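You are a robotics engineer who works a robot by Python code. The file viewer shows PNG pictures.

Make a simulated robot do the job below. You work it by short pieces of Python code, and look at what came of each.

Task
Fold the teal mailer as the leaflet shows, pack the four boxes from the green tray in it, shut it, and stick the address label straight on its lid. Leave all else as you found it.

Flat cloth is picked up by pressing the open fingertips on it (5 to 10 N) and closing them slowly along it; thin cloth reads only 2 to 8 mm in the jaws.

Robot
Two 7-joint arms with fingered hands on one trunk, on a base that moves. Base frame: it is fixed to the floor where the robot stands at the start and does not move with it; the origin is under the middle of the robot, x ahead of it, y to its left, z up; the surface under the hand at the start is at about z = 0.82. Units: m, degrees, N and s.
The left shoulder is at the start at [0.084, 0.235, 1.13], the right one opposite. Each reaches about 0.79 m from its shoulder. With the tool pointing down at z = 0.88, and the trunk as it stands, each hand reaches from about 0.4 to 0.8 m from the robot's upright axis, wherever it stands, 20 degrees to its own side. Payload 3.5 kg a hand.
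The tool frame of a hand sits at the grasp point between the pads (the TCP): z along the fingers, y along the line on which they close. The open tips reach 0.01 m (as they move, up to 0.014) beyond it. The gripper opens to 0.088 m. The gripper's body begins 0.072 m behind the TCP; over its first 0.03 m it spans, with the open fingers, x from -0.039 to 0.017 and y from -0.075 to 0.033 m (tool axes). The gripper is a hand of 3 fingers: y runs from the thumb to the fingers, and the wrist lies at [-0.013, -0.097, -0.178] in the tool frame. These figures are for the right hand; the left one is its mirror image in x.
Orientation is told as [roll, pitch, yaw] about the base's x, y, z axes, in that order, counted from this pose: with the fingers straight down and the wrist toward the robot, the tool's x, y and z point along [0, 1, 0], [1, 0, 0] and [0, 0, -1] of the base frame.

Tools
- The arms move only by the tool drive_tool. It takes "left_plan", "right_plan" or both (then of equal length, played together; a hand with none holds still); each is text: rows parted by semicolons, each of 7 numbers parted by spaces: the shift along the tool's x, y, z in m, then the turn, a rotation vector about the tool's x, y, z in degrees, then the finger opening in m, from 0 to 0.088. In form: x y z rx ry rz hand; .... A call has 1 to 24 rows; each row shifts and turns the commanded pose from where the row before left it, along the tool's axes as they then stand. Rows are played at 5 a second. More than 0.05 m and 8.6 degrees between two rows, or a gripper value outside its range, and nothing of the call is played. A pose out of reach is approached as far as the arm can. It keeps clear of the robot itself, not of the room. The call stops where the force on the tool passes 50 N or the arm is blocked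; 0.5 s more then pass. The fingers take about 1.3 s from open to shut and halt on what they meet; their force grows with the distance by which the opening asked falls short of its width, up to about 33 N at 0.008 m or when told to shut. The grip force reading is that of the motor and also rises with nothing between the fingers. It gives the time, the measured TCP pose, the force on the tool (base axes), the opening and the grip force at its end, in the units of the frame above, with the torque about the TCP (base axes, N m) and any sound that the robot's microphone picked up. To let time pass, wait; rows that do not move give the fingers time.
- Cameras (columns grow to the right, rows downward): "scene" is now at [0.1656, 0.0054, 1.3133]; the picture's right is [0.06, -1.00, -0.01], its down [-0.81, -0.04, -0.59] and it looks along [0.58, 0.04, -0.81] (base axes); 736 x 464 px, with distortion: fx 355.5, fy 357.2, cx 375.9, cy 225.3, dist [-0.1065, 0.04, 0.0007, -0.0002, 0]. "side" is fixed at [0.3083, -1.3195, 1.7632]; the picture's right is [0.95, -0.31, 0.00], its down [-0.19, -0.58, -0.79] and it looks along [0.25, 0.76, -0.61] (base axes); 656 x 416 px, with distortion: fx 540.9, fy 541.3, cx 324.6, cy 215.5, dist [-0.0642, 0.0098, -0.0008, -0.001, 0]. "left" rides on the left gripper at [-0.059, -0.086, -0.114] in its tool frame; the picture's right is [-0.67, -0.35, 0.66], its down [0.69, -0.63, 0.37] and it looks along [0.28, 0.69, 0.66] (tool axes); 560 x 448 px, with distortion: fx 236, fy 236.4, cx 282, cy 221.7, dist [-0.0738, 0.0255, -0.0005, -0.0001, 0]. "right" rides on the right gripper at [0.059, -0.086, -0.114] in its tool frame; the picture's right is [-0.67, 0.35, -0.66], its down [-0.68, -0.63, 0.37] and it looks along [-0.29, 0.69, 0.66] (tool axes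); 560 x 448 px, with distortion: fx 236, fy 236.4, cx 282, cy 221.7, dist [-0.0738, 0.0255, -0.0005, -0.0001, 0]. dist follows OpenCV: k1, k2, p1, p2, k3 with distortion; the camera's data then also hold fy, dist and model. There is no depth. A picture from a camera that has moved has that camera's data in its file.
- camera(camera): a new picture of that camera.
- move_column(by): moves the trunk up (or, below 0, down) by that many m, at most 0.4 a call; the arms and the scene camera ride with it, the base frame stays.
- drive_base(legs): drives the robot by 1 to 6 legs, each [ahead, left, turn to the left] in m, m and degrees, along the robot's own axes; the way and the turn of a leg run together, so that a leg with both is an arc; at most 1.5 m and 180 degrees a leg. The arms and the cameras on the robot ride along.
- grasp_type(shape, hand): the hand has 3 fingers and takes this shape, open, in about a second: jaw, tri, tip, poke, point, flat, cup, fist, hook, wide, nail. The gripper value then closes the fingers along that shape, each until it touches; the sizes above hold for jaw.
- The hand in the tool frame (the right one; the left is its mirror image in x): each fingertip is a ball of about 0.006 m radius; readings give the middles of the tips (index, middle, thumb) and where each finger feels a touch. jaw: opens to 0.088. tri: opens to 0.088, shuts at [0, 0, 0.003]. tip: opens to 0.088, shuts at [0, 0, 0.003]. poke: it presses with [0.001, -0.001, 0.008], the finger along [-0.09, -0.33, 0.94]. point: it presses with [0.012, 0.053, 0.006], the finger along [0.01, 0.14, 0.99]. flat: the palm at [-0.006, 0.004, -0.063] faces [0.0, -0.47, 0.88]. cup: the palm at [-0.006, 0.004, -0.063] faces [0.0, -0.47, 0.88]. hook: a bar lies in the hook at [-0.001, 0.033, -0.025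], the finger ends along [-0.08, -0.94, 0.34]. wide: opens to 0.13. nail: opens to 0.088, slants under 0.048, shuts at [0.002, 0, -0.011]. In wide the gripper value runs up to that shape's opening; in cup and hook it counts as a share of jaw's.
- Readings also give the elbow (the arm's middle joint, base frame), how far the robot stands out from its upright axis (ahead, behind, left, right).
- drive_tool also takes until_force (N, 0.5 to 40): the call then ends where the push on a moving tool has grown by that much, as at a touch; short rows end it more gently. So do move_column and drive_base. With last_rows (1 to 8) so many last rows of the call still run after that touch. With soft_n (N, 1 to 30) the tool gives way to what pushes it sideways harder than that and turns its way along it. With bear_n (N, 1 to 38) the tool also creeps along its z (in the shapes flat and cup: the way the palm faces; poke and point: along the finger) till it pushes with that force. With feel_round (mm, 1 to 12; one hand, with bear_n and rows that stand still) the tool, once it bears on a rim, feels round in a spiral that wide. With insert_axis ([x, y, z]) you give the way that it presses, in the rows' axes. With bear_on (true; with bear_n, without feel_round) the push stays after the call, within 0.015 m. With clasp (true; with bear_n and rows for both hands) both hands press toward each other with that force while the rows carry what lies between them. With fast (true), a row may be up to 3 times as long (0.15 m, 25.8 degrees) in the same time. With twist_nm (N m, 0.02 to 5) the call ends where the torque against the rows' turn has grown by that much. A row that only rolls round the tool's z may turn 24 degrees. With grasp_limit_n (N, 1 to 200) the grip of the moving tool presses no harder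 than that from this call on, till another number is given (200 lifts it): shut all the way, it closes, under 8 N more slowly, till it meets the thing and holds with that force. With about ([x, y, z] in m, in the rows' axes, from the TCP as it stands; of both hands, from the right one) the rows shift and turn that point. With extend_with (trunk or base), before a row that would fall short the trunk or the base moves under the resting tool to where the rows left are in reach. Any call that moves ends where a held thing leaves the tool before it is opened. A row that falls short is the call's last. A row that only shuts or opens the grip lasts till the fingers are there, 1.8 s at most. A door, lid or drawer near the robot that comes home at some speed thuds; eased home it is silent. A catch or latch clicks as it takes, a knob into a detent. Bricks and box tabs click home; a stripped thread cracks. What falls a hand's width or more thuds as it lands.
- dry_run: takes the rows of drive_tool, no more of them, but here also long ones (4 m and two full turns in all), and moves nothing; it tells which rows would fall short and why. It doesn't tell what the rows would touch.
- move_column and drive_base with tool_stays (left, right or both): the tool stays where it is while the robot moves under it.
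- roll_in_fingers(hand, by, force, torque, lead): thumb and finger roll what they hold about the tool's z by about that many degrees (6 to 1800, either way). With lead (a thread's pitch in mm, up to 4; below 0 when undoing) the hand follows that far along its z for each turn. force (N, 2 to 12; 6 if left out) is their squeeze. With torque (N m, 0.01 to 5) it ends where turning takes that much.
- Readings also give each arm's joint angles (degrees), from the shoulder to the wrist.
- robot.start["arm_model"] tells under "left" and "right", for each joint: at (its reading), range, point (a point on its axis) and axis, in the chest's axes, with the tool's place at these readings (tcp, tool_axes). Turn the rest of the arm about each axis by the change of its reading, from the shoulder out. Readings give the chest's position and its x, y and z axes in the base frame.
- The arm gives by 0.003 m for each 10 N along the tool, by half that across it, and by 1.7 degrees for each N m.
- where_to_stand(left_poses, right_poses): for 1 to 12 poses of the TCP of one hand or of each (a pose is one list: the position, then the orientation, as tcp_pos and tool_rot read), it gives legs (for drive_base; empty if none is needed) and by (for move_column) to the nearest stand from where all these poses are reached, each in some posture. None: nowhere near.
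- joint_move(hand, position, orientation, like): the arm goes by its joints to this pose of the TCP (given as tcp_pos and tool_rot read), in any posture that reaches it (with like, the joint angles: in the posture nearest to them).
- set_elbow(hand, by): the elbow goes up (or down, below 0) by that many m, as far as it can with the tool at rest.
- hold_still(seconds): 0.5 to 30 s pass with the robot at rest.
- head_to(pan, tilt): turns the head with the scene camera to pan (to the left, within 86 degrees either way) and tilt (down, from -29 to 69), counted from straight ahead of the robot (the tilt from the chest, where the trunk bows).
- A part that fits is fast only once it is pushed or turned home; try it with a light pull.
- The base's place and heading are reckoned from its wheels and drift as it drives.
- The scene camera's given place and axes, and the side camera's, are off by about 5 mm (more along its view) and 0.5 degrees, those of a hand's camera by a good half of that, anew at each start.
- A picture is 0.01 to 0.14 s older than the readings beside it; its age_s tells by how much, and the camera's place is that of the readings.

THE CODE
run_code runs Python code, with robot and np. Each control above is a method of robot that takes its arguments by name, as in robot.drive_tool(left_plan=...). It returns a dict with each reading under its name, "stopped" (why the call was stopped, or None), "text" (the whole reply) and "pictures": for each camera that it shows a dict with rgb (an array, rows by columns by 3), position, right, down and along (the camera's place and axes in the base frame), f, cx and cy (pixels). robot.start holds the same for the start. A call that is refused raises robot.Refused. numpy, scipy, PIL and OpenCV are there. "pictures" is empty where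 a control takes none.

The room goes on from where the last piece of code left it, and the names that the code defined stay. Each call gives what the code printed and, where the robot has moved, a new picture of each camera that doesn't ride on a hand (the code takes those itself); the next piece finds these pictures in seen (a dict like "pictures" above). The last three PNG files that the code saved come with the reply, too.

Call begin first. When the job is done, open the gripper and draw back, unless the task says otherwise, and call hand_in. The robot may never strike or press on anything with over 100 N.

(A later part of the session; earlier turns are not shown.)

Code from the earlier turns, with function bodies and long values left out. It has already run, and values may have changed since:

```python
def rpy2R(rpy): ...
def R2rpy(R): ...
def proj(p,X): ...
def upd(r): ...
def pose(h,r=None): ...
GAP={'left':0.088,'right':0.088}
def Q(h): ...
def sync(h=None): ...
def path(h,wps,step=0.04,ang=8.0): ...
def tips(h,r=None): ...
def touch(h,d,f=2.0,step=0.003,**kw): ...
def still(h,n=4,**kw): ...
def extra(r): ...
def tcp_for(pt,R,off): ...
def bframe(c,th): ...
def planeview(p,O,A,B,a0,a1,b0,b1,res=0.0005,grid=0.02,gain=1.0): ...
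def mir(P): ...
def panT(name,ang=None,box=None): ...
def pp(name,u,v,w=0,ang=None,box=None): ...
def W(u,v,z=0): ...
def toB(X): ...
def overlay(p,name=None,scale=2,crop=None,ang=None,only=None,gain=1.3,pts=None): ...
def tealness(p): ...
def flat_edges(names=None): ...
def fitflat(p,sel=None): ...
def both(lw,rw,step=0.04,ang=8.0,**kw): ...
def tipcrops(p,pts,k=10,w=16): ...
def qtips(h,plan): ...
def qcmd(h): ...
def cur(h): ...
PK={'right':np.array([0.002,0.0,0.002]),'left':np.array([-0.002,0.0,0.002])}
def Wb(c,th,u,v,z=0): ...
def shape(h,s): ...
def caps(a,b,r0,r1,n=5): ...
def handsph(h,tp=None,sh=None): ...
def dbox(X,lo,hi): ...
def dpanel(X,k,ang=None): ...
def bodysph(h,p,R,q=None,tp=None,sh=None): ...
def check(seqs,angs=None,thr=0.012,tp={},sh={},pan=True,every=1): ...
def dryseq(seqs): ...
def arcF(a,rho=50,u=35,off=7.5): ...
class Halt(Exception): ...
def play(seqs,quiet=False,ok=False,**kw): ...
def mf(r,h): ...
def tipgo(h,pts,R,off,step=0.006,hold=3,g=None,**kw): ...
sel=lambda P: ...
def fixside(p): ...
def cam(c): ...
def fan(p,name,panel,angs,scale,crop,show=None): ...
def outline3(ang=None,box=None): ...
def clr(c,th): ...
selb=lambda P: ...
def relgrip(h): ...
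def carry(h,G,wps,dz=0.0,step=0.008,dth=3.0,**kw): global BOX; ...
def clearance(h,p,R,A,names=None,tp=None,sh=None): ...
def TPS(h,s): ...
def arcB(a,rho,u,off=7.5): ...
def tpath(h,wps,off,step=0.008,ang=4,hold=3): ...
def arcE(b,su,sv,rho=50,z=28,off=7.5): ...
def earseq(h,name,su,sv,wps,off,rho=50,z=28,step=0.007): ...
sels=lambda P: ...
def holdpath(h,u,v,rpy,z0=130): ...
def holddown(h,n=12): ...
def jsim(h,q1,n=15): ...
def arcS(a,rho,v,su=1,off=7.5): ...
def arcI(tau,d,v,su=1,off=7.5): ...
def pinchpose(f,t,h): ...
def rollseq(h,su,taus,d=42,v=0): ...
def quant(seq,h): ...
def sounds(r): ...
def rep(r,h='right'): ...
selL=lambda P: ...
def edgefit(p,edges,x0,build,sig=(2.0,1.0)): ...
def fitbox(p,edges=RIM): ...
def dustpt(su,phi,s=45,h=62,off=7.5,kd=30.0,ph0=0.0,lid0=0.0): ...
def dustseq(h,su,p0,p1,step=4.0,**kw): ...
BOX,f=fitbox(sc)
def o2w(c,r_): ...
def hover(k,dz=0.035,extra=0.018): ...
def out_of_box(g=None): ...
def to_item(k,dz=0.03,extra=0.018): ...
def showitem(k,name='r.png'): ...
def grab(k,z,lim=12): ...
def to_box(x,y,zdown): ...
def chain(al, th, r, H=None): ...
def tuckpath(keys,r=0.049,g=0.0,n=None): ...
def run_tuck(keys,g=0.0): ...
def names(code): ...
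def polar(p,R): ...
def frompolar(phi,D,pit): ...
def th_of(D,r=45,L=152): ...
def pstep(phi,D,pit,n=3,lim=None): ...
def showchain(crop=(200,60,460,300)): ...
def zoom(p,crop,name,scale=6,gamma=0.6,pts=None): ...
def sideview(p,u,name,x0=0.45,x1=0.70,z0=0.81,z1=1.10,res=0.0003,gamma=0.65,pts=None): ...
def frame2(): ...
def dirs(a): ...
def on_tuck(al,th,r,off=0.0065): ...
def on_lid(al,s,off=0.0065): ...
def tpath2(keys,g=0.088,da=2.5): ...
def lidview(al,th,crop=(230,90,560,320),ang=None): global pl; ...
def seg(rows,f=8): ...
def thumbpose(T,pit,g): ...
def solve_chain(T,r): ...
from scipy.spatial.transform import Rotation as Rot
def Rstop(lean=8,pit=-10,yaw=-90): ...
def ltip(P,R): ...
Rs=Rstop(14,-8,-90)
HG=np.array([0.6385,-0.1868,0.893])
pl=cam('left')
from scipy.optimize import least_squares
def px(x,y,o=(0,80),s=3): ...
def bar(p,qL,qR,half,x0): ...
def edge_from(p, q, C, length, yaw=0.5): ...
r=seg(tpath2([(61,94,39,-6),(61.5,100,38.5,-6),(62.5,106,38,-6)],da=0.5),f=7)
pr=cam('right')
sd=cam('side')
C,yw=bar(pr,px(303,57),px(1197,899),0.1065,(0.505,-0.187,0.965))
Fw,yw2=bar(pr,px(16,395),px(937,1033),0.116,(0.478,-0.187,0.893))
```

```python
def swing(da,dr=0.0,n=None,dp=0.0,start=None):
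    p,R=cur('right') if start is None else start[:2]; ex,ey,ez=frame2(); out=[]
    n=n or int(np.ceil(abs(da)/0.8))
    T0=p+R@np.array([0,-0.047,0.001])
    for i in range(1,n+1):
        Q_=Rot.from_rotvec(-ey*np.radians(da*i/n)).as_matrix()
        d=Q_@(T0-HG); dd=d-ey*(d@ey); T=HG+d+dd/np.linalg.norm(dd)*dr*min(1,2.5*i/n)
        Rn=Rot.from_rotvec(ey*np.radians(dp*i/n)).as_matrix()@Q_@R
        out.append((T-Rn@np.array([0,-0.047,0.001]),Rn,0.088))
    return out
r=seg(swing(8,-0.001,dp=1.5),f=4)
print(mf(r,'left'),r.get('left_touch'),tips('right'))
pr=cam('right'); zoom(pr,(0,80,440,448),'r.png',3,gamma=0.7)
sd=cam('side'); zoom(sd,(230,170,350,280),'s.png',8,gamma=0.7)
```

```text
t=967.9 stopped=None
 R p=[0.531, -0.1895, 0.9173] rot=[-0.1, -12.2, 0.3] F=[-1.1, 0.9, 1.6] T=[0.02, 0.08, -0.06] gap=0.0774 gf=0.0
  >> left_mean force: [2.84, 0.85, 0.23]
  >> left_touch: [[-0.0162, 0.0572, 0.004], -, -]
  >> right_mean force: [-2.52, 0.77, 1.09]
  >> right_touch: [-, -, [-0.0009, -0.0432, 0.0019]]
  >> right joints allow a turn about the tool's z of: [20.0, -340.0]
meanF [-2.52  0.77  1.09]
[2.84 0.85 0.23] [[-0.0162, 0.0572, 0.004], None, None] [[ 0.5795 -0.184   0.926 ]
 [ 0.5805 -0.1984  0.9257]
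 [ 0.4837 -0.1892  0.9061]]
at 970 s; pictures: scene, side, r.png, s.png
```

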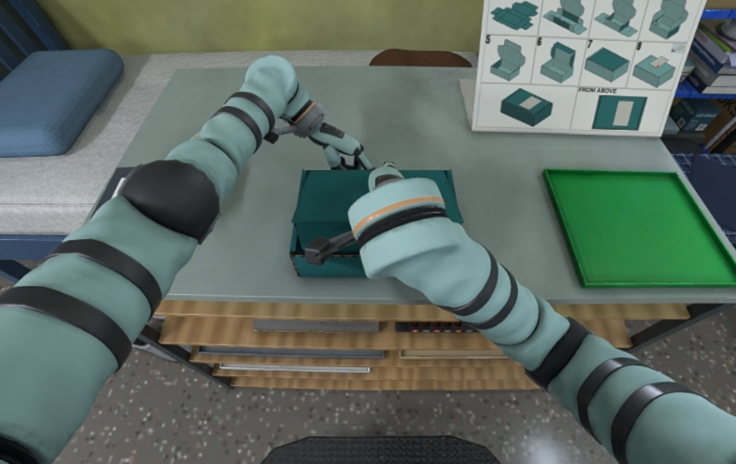

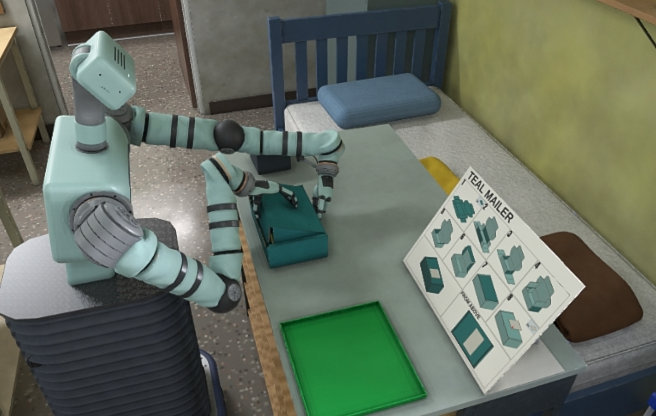

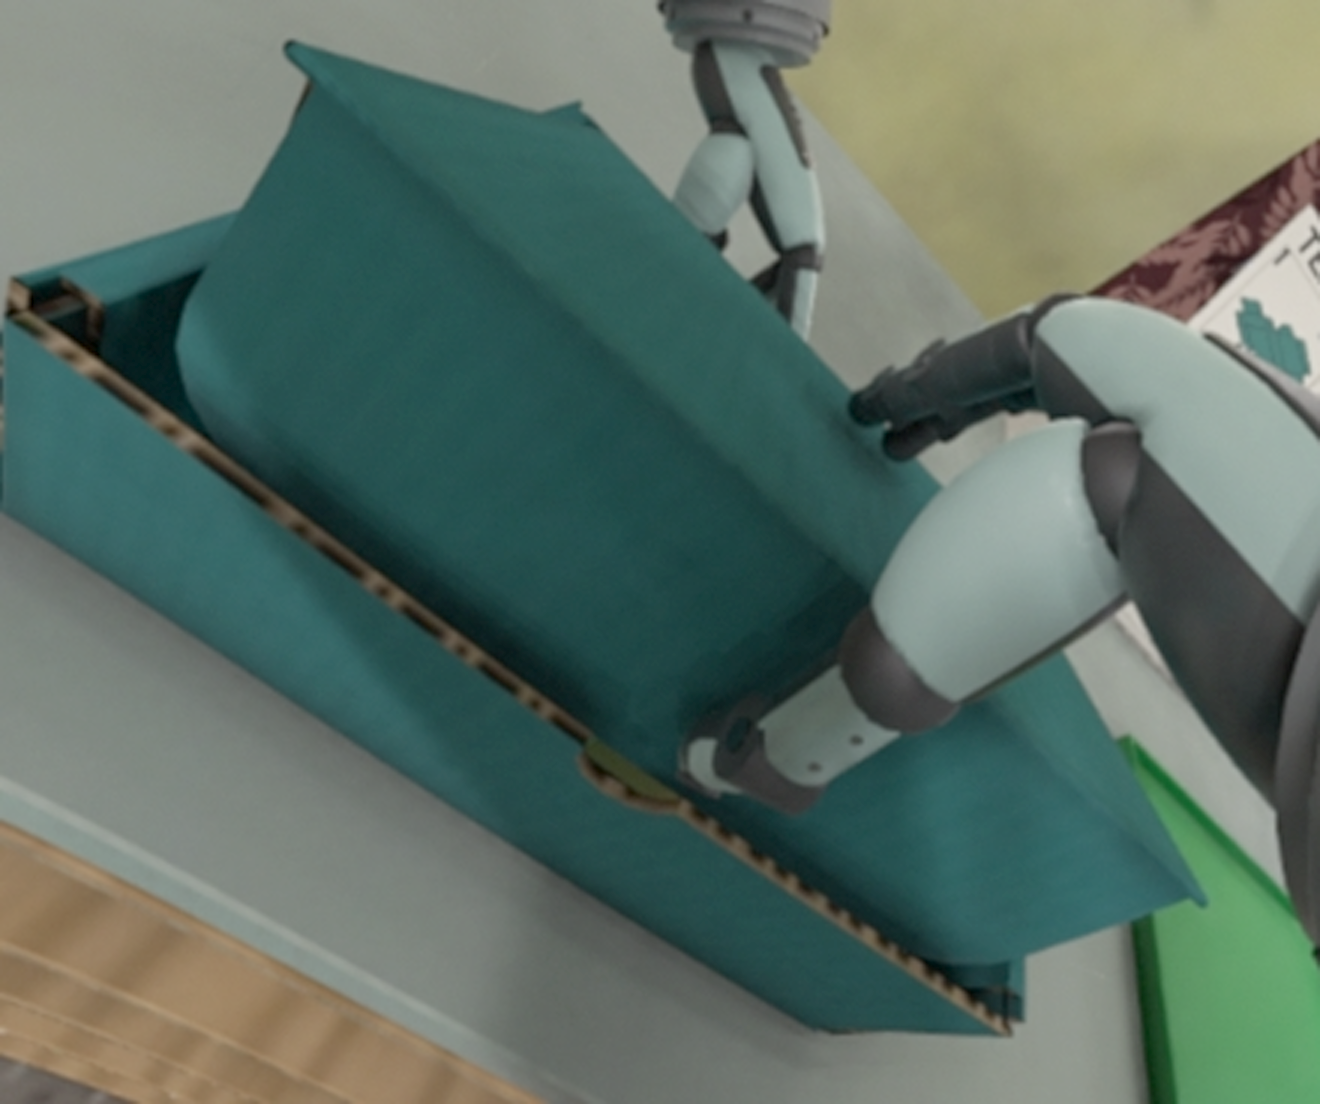

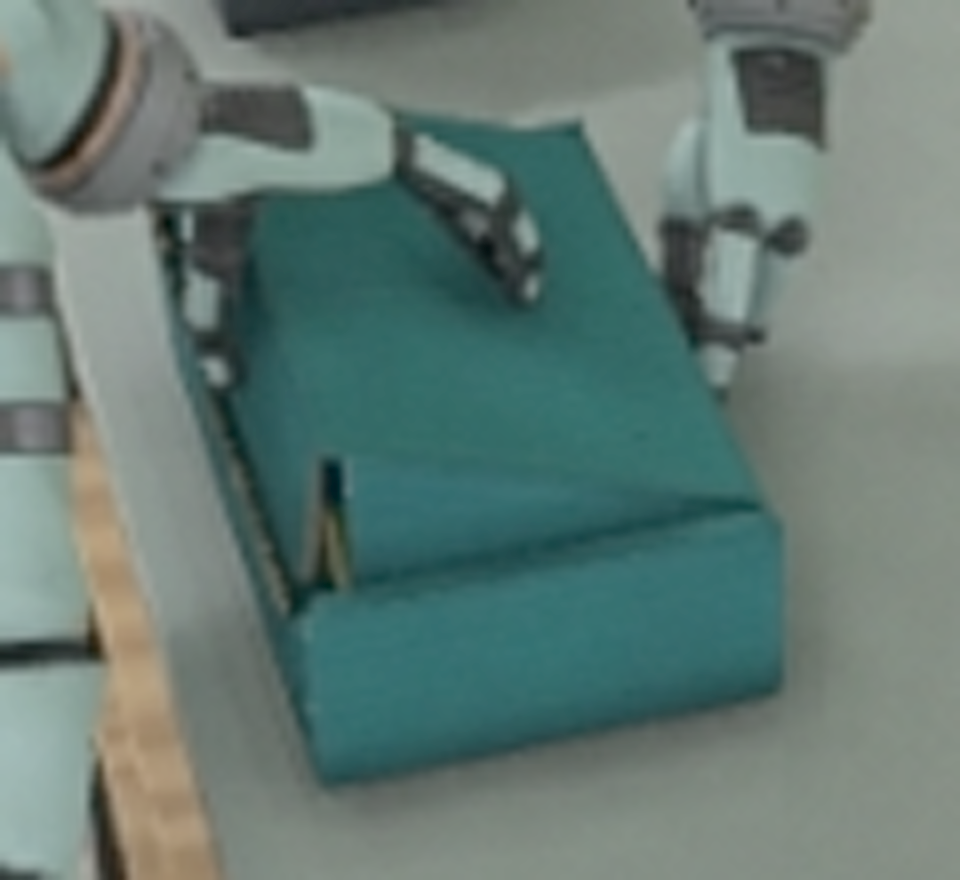

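```python
JFR=np.array([-0.002,0.0497,0.002])
def fpath(wps,step=0.002,g=0.088):
    p,R=cur('right'); F0=p+R@JFR; pit0=R2rpy(R)[1]; out=[]
    for F1,pit1 in wps:
        F1=np.array(F1); n=int(np.ceil(max(np.linalg.norm(F1-F0)/step,abs(pit1-pit0)/1.5,1)))
        for i in range(1,n+1):
            Rn=rpy2R([0,pit0+(pit1-pit0)*i/n,BOX['th']]); out.append((F0+(F1-F0)*i/n-Rn@JFR,Rn,g))
        F0,pit0=F1,pit1
    return out
p,R=cur('right'); F0=p+R@JFR; print(F0,R2rpy(R))
rows=fpath([((F0[0]+0.001,F0[1],F0[2]-0.0055),-8.5),((F0[0]-0.004,F0[1],F0[2]-0.007),-7.0),((0.566,F0[1],0.9135),-3)])
dryseq({'right':rows+fpath([((0.566,F0[1],0.896),4)])[-1:]})
r=seg(rows,f=8)
print(mf(r,'left'),r.get('left_touch'),tips('right'))
pr=cam('right'); zoom(pr,(0,80,440,448),'r.png',3,gamma=0.7)
sd=cam('side'); zoom(sd,(230,170,350,280),'s.png',8,gamma=0.7)
```

```text
[ 0.582  -0.1893  0.9255] [ -0.  -12.5   0.5]
every row is in reach
t=976.0 stopped=None
 R p=[0.5157, -0.1877, 0.9133] rot=[-0.2, -3.3, 0.7] F=[2.6, 0.4, 2.5] T=[-0.01, -0.16, 0.04] gap=0.0827 gf=0.0
  >> left_mean force: [-0.1, 0.08, 0.1]
  >> right_mean force: [2.01, 0.47, 2.99]
  >> right_touch: [-, [-0.0079, 0.0527, 0.0097], -]
  >> right joints allow a turn about the tool's z of: [0.0, -170.0]
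meanF [2.01 0.47 2.99]
[-0.1   0.08  0.1 ] None [[ 0.565  -0.1819  0.9144]
 [ 0.566  -0.1963  0.9139]
 [ 0.4657 -0.188   0.9096]]
at 976 s; pictures: scene, side, r.png, s.png
```

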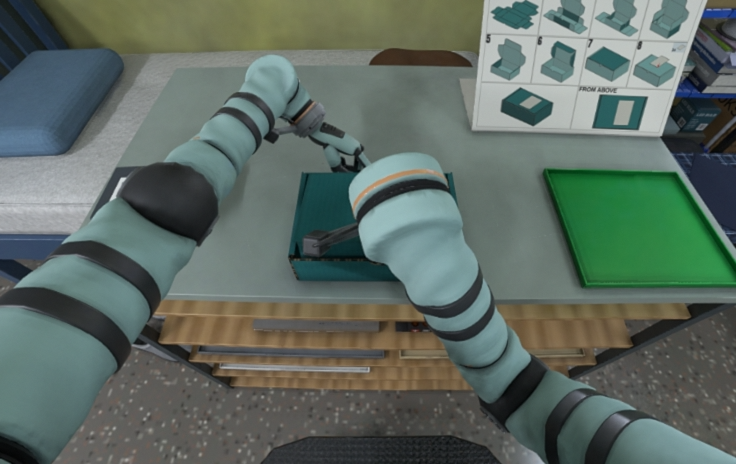

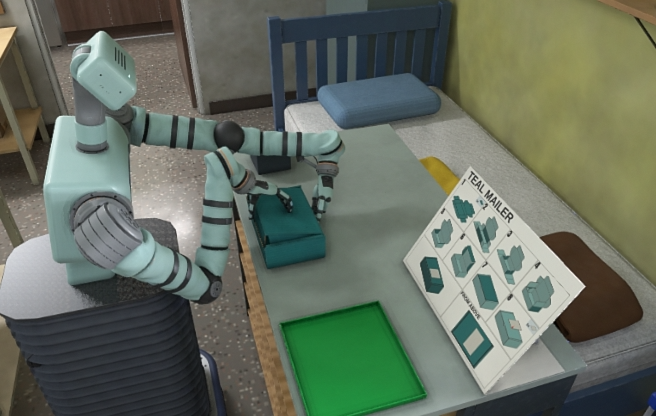

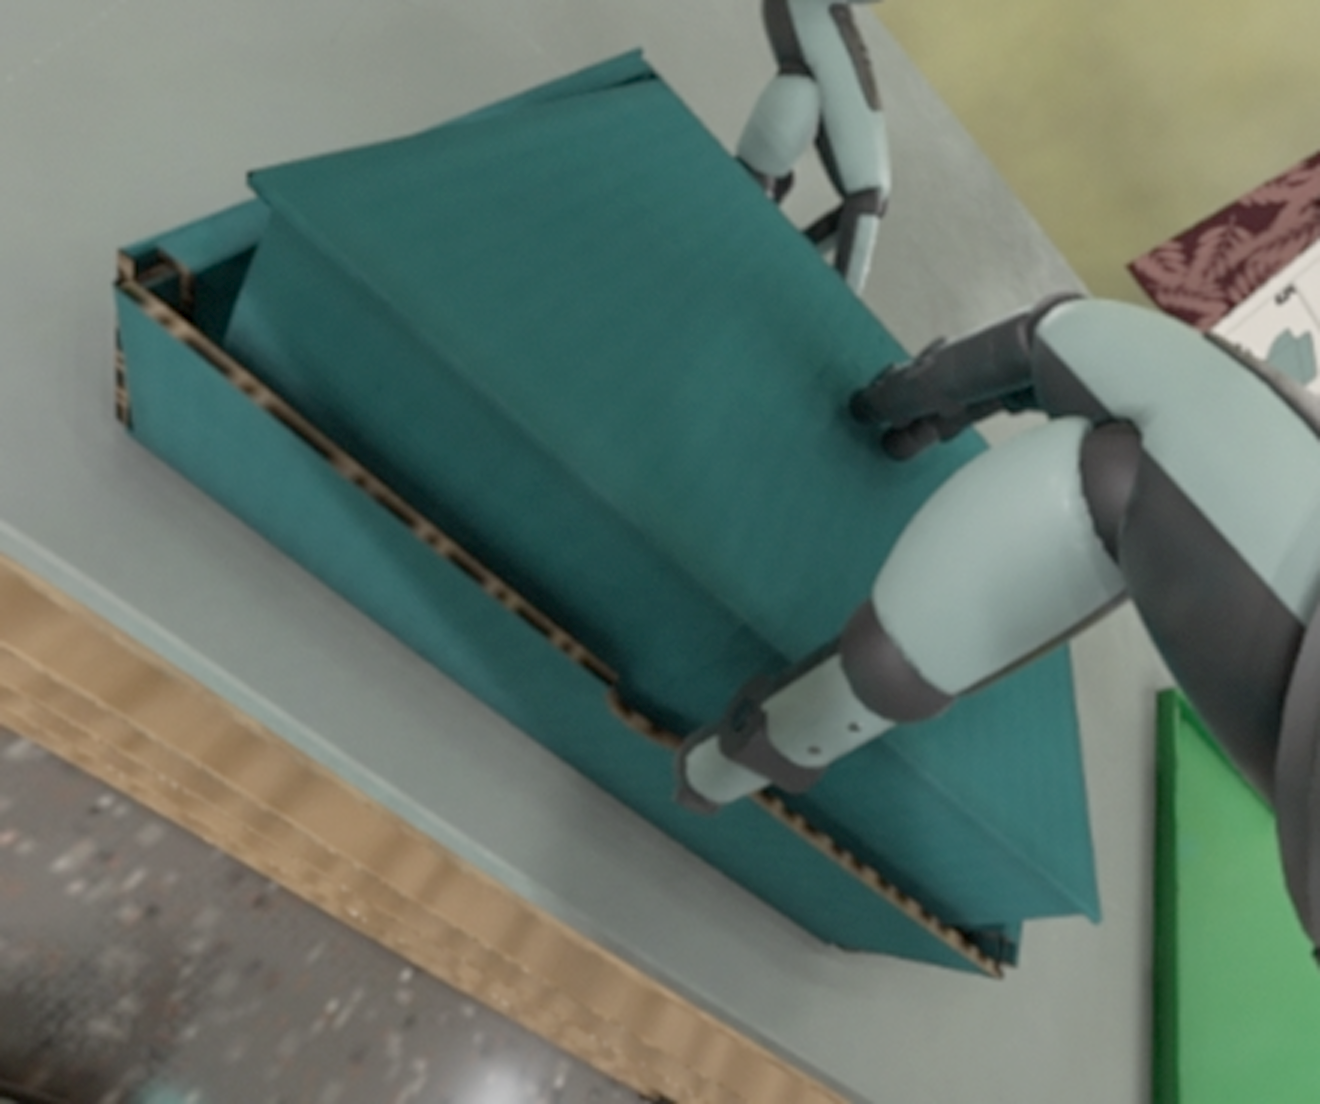

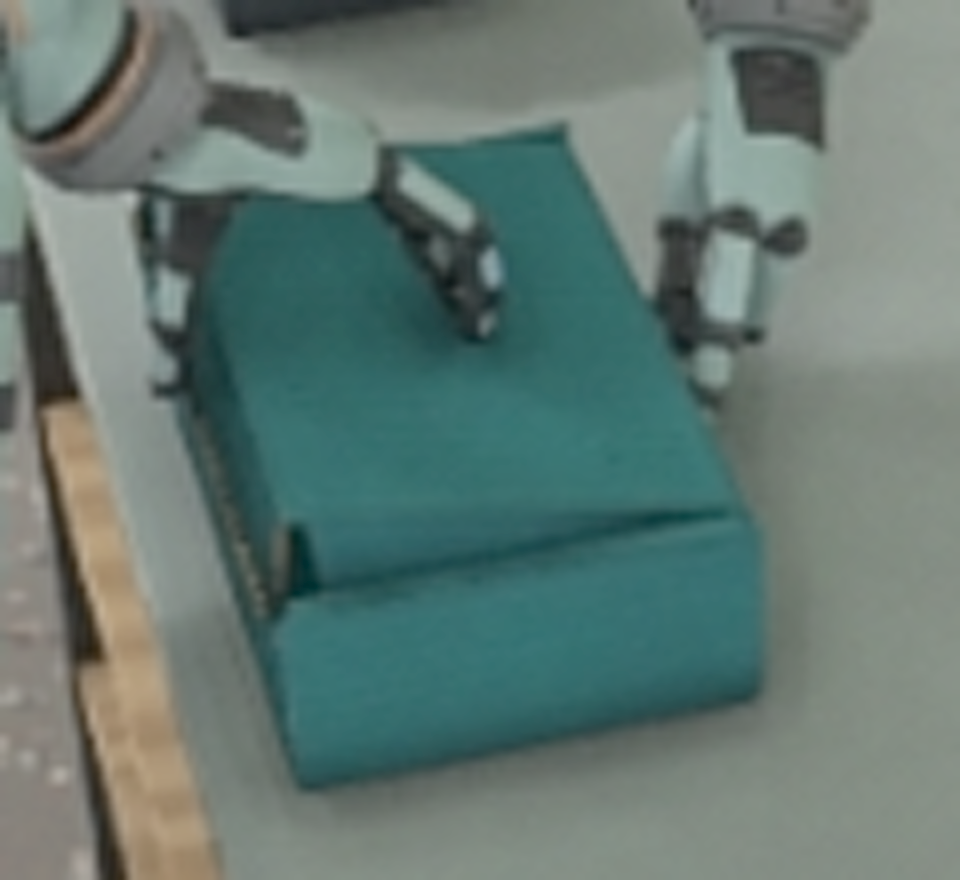

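```python
p,R=cur('right'); F0=p+R@JFR
r=seg(fpath([((0.565,F0[1],0.900),3)],step=0.0015),f=9); print(sounds(r),tips('right'))
pr=cam('right'); zoom(pr,(0,40,440,448),'r.png',2,gamma=0.7)
sd=cam('side'); zoom(sd,(230,170,350,280),'s.png',8,gamma=0.7)
```

```text
t=980.0 stopped=None
 R p=[0.5146, -0.1884, 0.9089] rot=[-0.1, 0.1, 0.4] F=[1.1, 0.2, 1.3] T=[0.0, -0.07, -0.02] gap=0.0827 gf=0.1
  >> left_mean force: [0.24, -0.16, 0.01]
  >> right_mean force: [-0.53, 0.17, 1.53]
  >> right_touch: [-, [-0.0073, 0.0543, 0.0107], -]
  >> right joints allow a turn about the tool's z of: [0.0, -170.0]
meanF [-0.53  0.17  1.53]
[] [[ 0.5639 -0.1829  0.9071]
 [ 0.5657 -0.1972  0.9059]
 [ 0.4645 -0.1885  0.9082]]
at 980 s; pictures: scene, side, r.png, s.png
```

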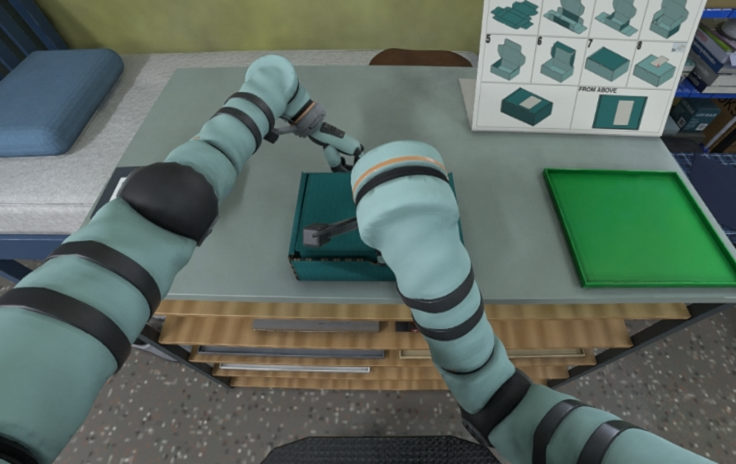

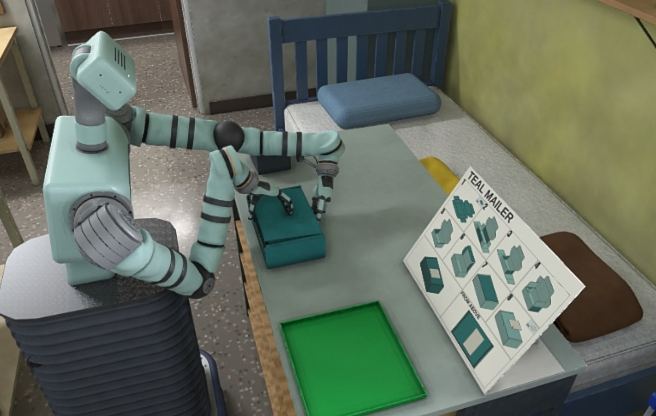

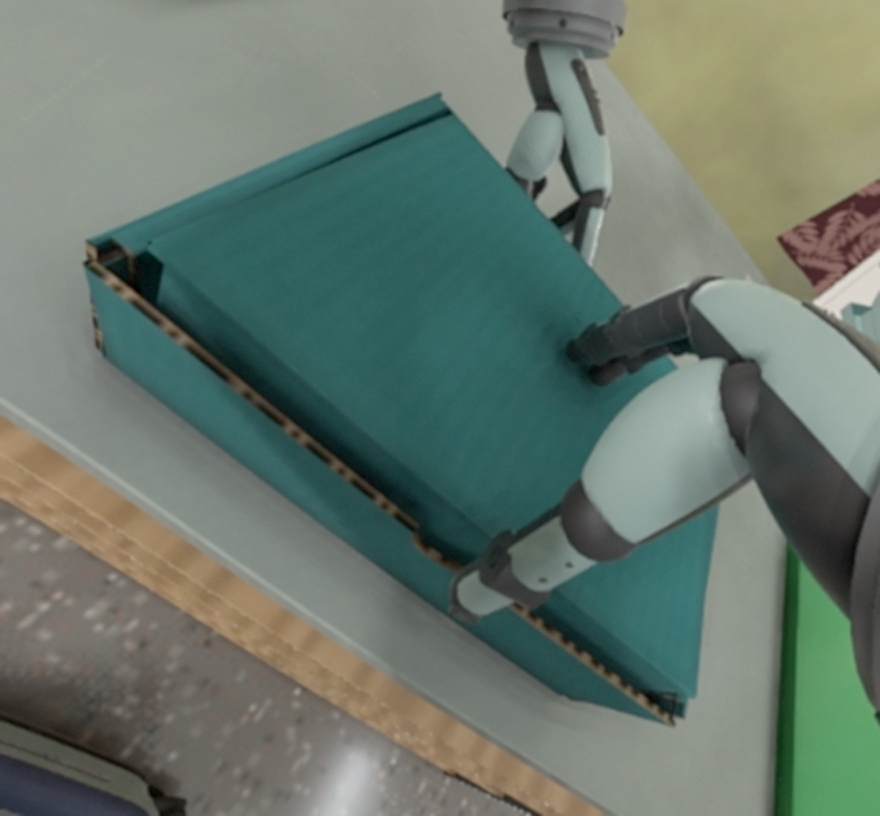

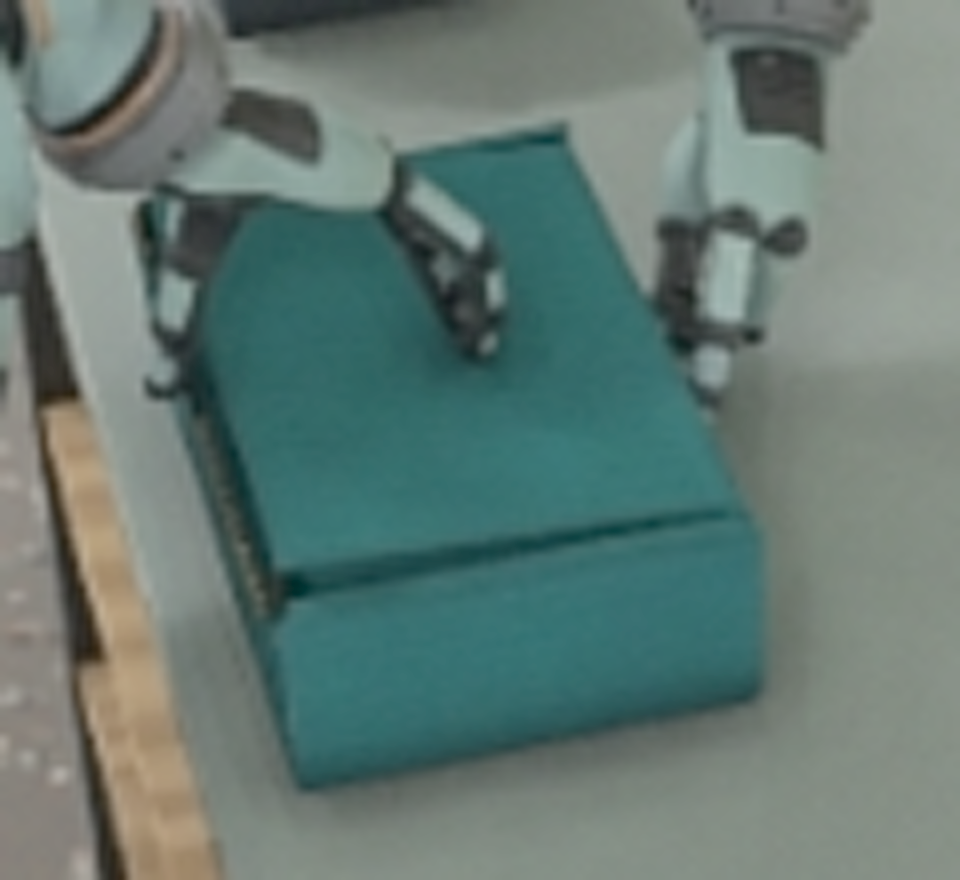

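```python
print(Q('right'))
p,R=cur('right'); F0=p+R@JFR
r=play({'right':fpath([((0.565,F0[1],0.908),-2),((0.565,F0[1],0.93),-6)],step=0.002)},ok=True)
r=play({'right':path('right',[((0.53,-0.22,0.99),(0,-15,0.5),0.088)],step=0.02)},ok=True,quiet=True)
p,R=cur('left')
lw=path('left',[(p+[0.008,0,0.0],R,0.088),(ltip((0.66,-0.17,0.95),Rs),Rs,0.088),((0.60,0.07,1.0),(0,-25,-80),0.088)],step=0.025,ang=6)
dryseq({'left':lw}); r=play({'left':lw})
pl=cam('left'); sideview(pl,-110,'b.png',x0=0.44,x1=0.66,z0=0.81,z1=0.97,res=0.00025)
sd=cam('side'); zoom(sd,(230,170,350,280),'s.png',8,gamma=0.7)
```

```text
[  40.7  -12.2  -26.2  119.9   53.4 -165.5  100.9]
t=983.7 stopped=None
 R p=[0.514, -0.1877, 0.9308] rot=[0.0, -8.6, 0.7] F=[-0.2, 0.6, -0.5] T=[0.0, 0.0, -0.01] gap=0.0823 gf=0.0
  >> right joints allow a turn about the tool's z of: [10.0, -190.0]
left hand would fall short: row 1 (row 1: the arm is stretched; short by 0.006 m and 0.0 degrees; another posture of the arm reaches the last pose; with extend_with the robot looks for a place from which the rows are in reach)
t=985.7 stopped=None
 L p=[0.6554, -0.1309, 0.8306] rot=[-21.8, -4.8, -89.9] F=[0.1, 0.3, 0.0] T=[0.01, 0.0, 0.0] gap=0.0000 gf=0.0
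  >> left hand out of reach, approached as far as the arm can: row 1 (row 1: the arm is stretched; short by 0.006 m and 0.0 degrees)
  >> left joints allow a turn about the tool's z of: [0.0, 0.0]
Traceback (most recent call last):
  File "code152", line 7, in <module>
    dryseq({'left':lw}); r=play({'left':lw})
                           ~~~~^^^^^^^^^^^^^
  File "code34", line 6, in play
    if 'short' in r['text'] and not ok: raise Halt('fell short')
                                        ^^^^^^^^^^^^^^^^^^^^^^^^
Halt: fell short
at 986 s; pictures: scene, side
```

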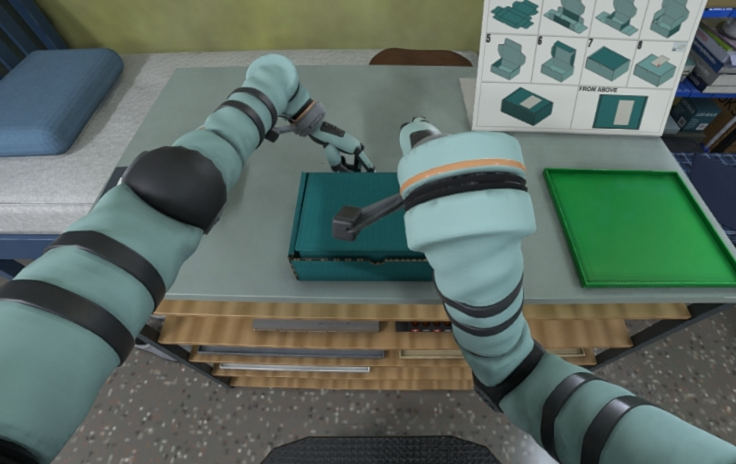

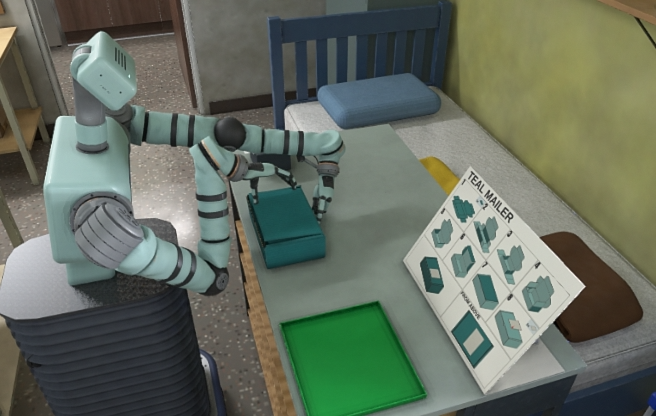

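```python
sync()
p,R=cur('left')
lw=path('left',[(p+[-0.001,0,0.03],R,0.088),(ltip((0.65,-0.17,0.95),Rs),Rs,0.088),((0.60,0.07,1.0),(0,-25,-80),0.088)],step=0.025,ang=6)
dryseq({'left':lw}); r=play({'left':lw})
pl=cam('left'); sideview(pl,-110,'b.png',x0=0.44,x1=0.66,z0=0.81,z1=0.97,res=0.00025)
sd=cam('side'); zoom(sd,(230,170,350,280),'s.png',8,gamma=0.7)
```

```text
every row is in reach
t=989.3 stopped=None
 L p=[0.6007, 0.0703, 0.9994] rot=[-0.1, -25.1, -79.9] F=[0.1, 0.9, 0.7] T=[0.01, 0.02, 0.0] gap=0.0000 gf=0.0
  >> left joints allow a turn about the tool's z of: [30.0, -150.0]
at 989 s; pictures: scene, side, b.png, s.png
```

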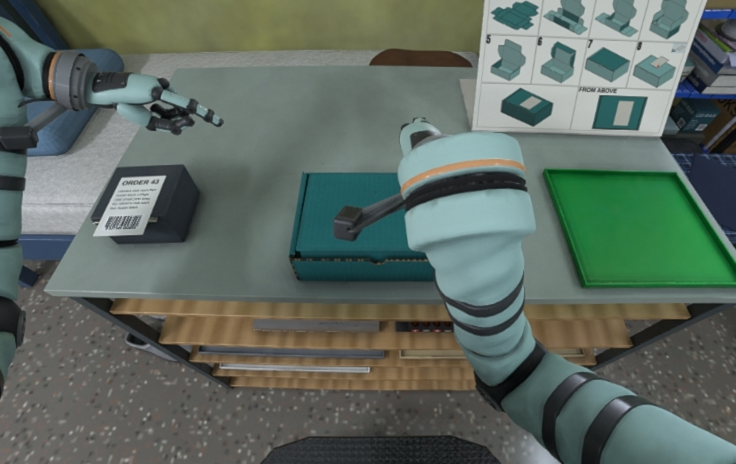

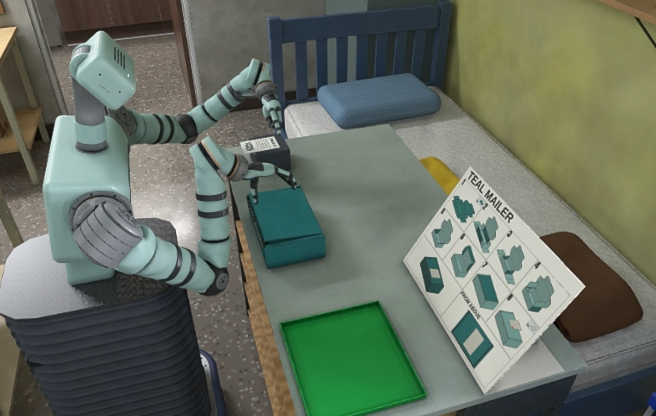

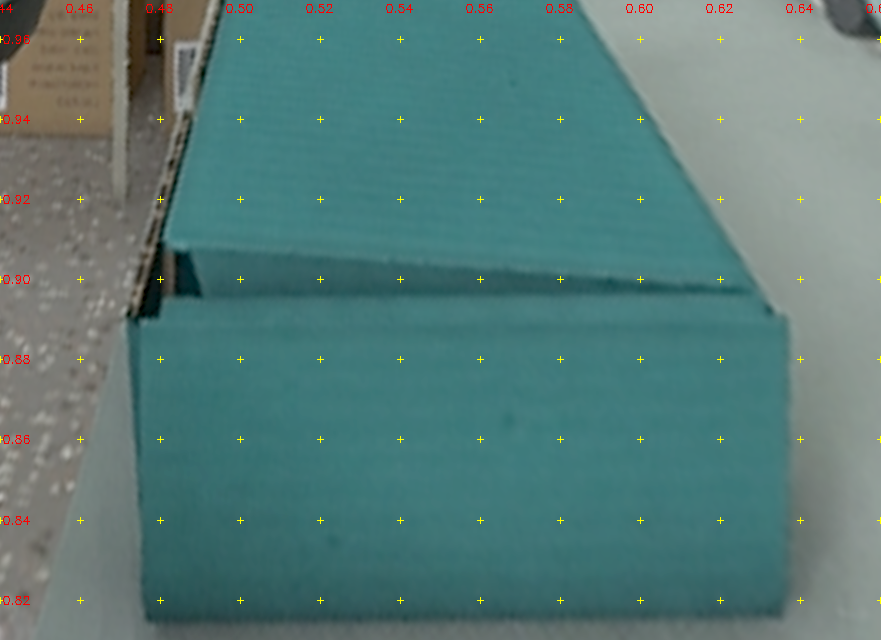

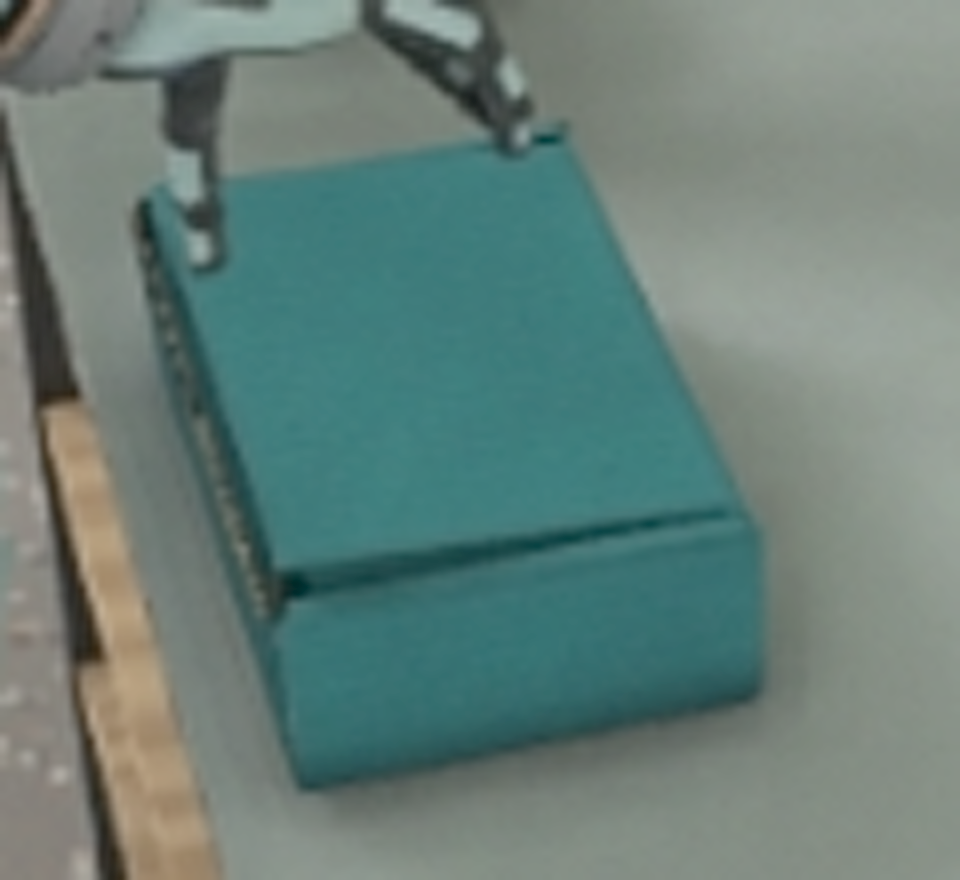

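```python
r=upd(robot.move_column(by=0.08)); r=upd(robot.drive_base(legs=[[-0.07,0,0]])); sync()
print(pose('right')[0],pose('left')[0],Q('right'))
shape('right','poke'); sync('right')
print(PK, tips('right'), pose('right')[0])
Rp=rpy2R([0,-15,10])
def rtip(P,R): return np.array(P)-R@PK['right']
rw=path('right',[(rtip((0.50,-0.19,0.97),Rp),Rp,GAP['right']),(rtip((0.50,-0.19,0.925),Rp),Rp,GAP['right'])],step=0.025)
dryseq({'right':rw+[(rtip((0.50,-0.19,0.885),Rp),Rp,GAP['right'])]})
lw=path('left',[((0.60,0.07,0.985),(0,-30,-80),0.088)],step=0.025); dryseq({'left':lw})
```

```text
[ 0.4549 -0.2203  1.0742] [0.5297 0.0713 1.0802] [  46.2    1.8  -28.5  126.9   53.1 -156.5  100.2]
{'right': array([0.002, 0.   , 0.002]), 'left': array([-0.002,  0.   ,  0.002])} [[ 0.4595 -0.216   1.0713]
 [ 0.4436 -0.2251  1.1064]
 [ 0.4488 -0.2078  1.1049]] [ 0.4562 -0.2176  1.0736]
every row is in reach
every row is in reach
at 994 s; pictures: scene, side
```

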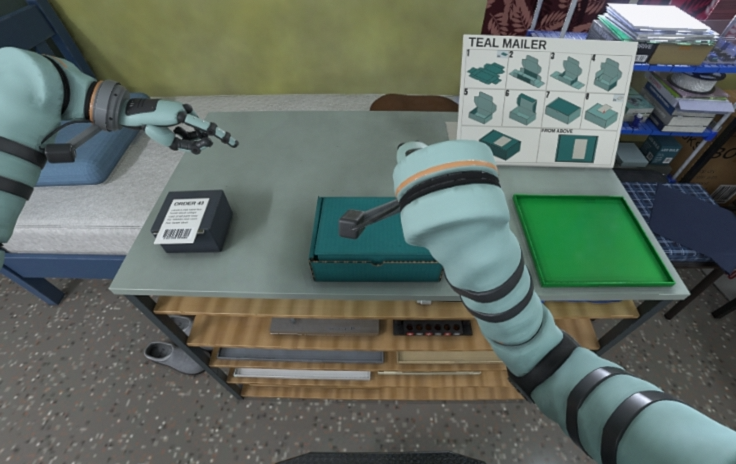

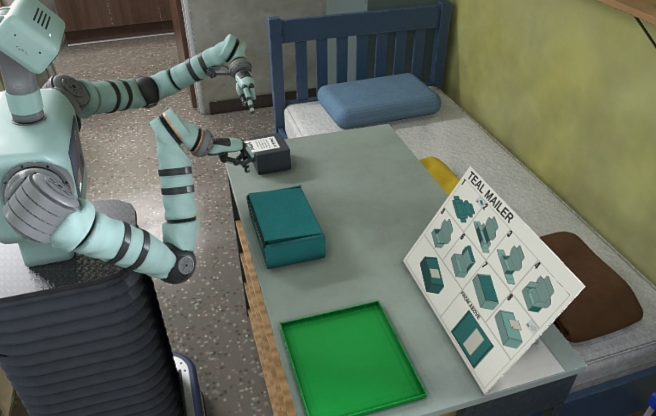

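```python
play({'left':lw},quiet=True); play({'right':rw},quiet=True)
for z in np.arange(0.915,0.8925,-0.002):
    P=rtip((0.50,-0.19,z),Rp)
    rows=path('right',[(P,Rp,GAP['right'])],step=0.003)
    r=play({'right':rows+[rows[-1]]*4},ok=True,quiet=True)
    F=mf(r,'right'); print('%.3f'%z, '%.4f'%(pose('right')[0]+pose('right')[1]@PK['right'])[2], np.round(F,1), sounds(r), r.get('right_touch'))
    if F[2]>5: break
pl=cam('left'); sideview(pl,-110,'b.png',x0=0.44,x1=0.66,z0=0.81,z1=0.97,res=0.00025)
```

```text
0.915 0.9145 [ 0.   0.3 -0. ] [] None
0.913 0.9131 [-0.   0.2  0.1] [] None
0.911 0.9112 [ 0.2 -0.  -0. ] [] None
0.909 0.9078 [-0.3  0.3  1.2] [] [[0.0021, -0.0016, 0.0072], None, None]
0.907 0.9062 [0.4 0.2 1.2] [] [[0.0032, 0.0006, 0.0079], None, None]
0.905 0.9051 [-0.9  0.1  0.9] [] [[0.0019, -0.0005, 0.0076], None, None]
0.903 0.9038 [-0.2 -0.1  1.2] [] [[0.0022, 0.0015, 0.008], None, None]
0.901 0.9011 [-0.8  0.1  1.2] [] [[0.0012, 0.0013, 0.008], None, None]
0.899 0.8997 [-0.6  0.2  1.1] [] [[0.0018, 0.0026, 0.0075], None, None]
0.897 0.8966 [-0.1  0.5  1. ] [] [[0.0021, 0.0029, 0.0085], None, None]
0.895 0.8962 [-0.2  0.5  1.2] [] [[0.0022, 0.0036, 0.0095], None, None]
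0.893 0.8959 [-0.2 -1.6  5.4] [] [[0.0028, 0.0057, 0.0096], None, None]
at 1012 s; pictures: scene, side, b.png
```

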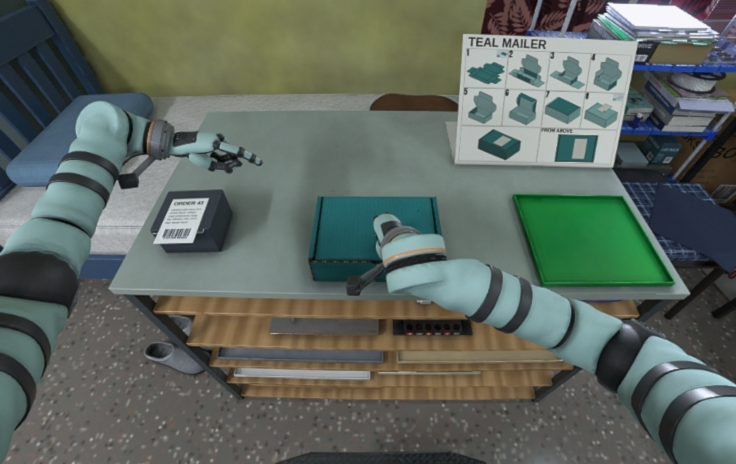

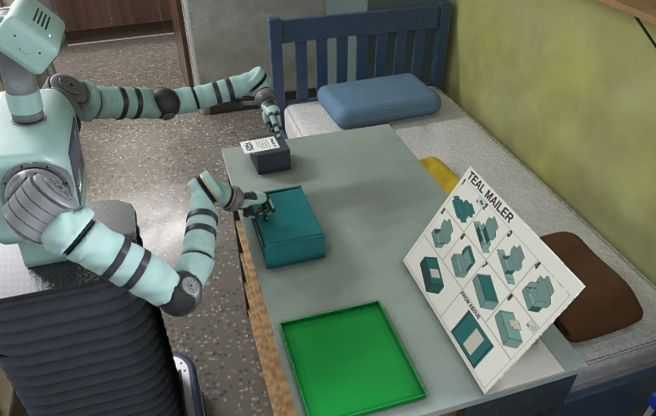

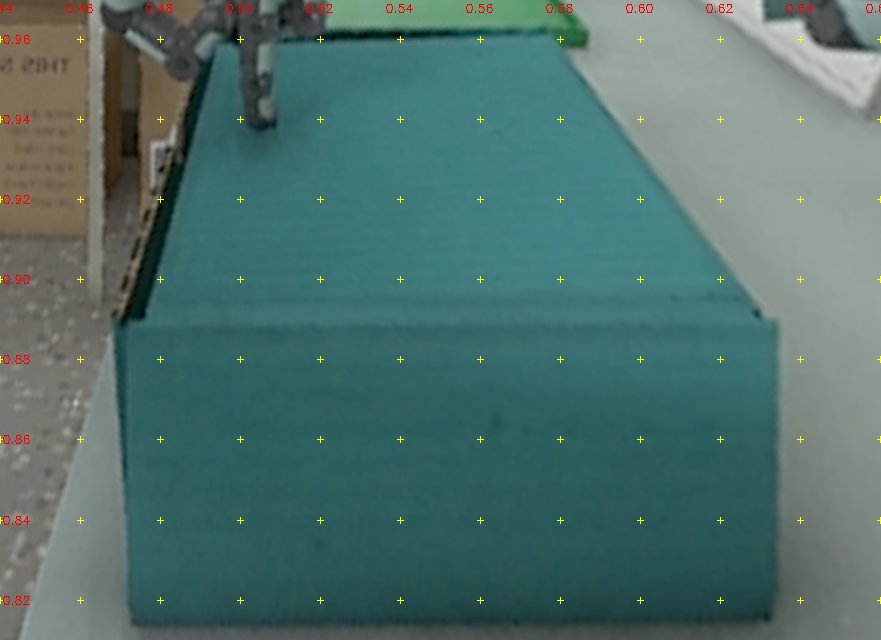

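```python
r=upd(robot.hold_still(seconds=3))
play({'right':path('right',[(rtip((0.50,-0.19,0.905),Rp),Rp,GAP['right'])],step=0.002)},quiet=True,ok=True)
play({'right':path('right',[(rtip((0.50,-0.19,0.96),Rp),Rp,GAP['right']),((0.47,-0.42,1.0),(0,-15,25),GAP['right'])],step=0.03)},quiet=True)
pl=cam('left'); sideview(pl,-110,'a.png',x0=0.44,x1=0.66,z0=0.86,z1=0.97,res=0.00025)
r=upd(robot.hold_still(seconds=20))
pl=cam('left'); sideview(pl,-110,'b.png',x0=0.44,x1=0.66,z0=0.86,z1=0.97,res=0.00025)
sd=cam('side'); zoom(sd,(230,170,350,280),'s.png',8,gamma=0.7)
```

```text
at 1039 s; pictures: scene, side, a.png, b.png, s.png
```

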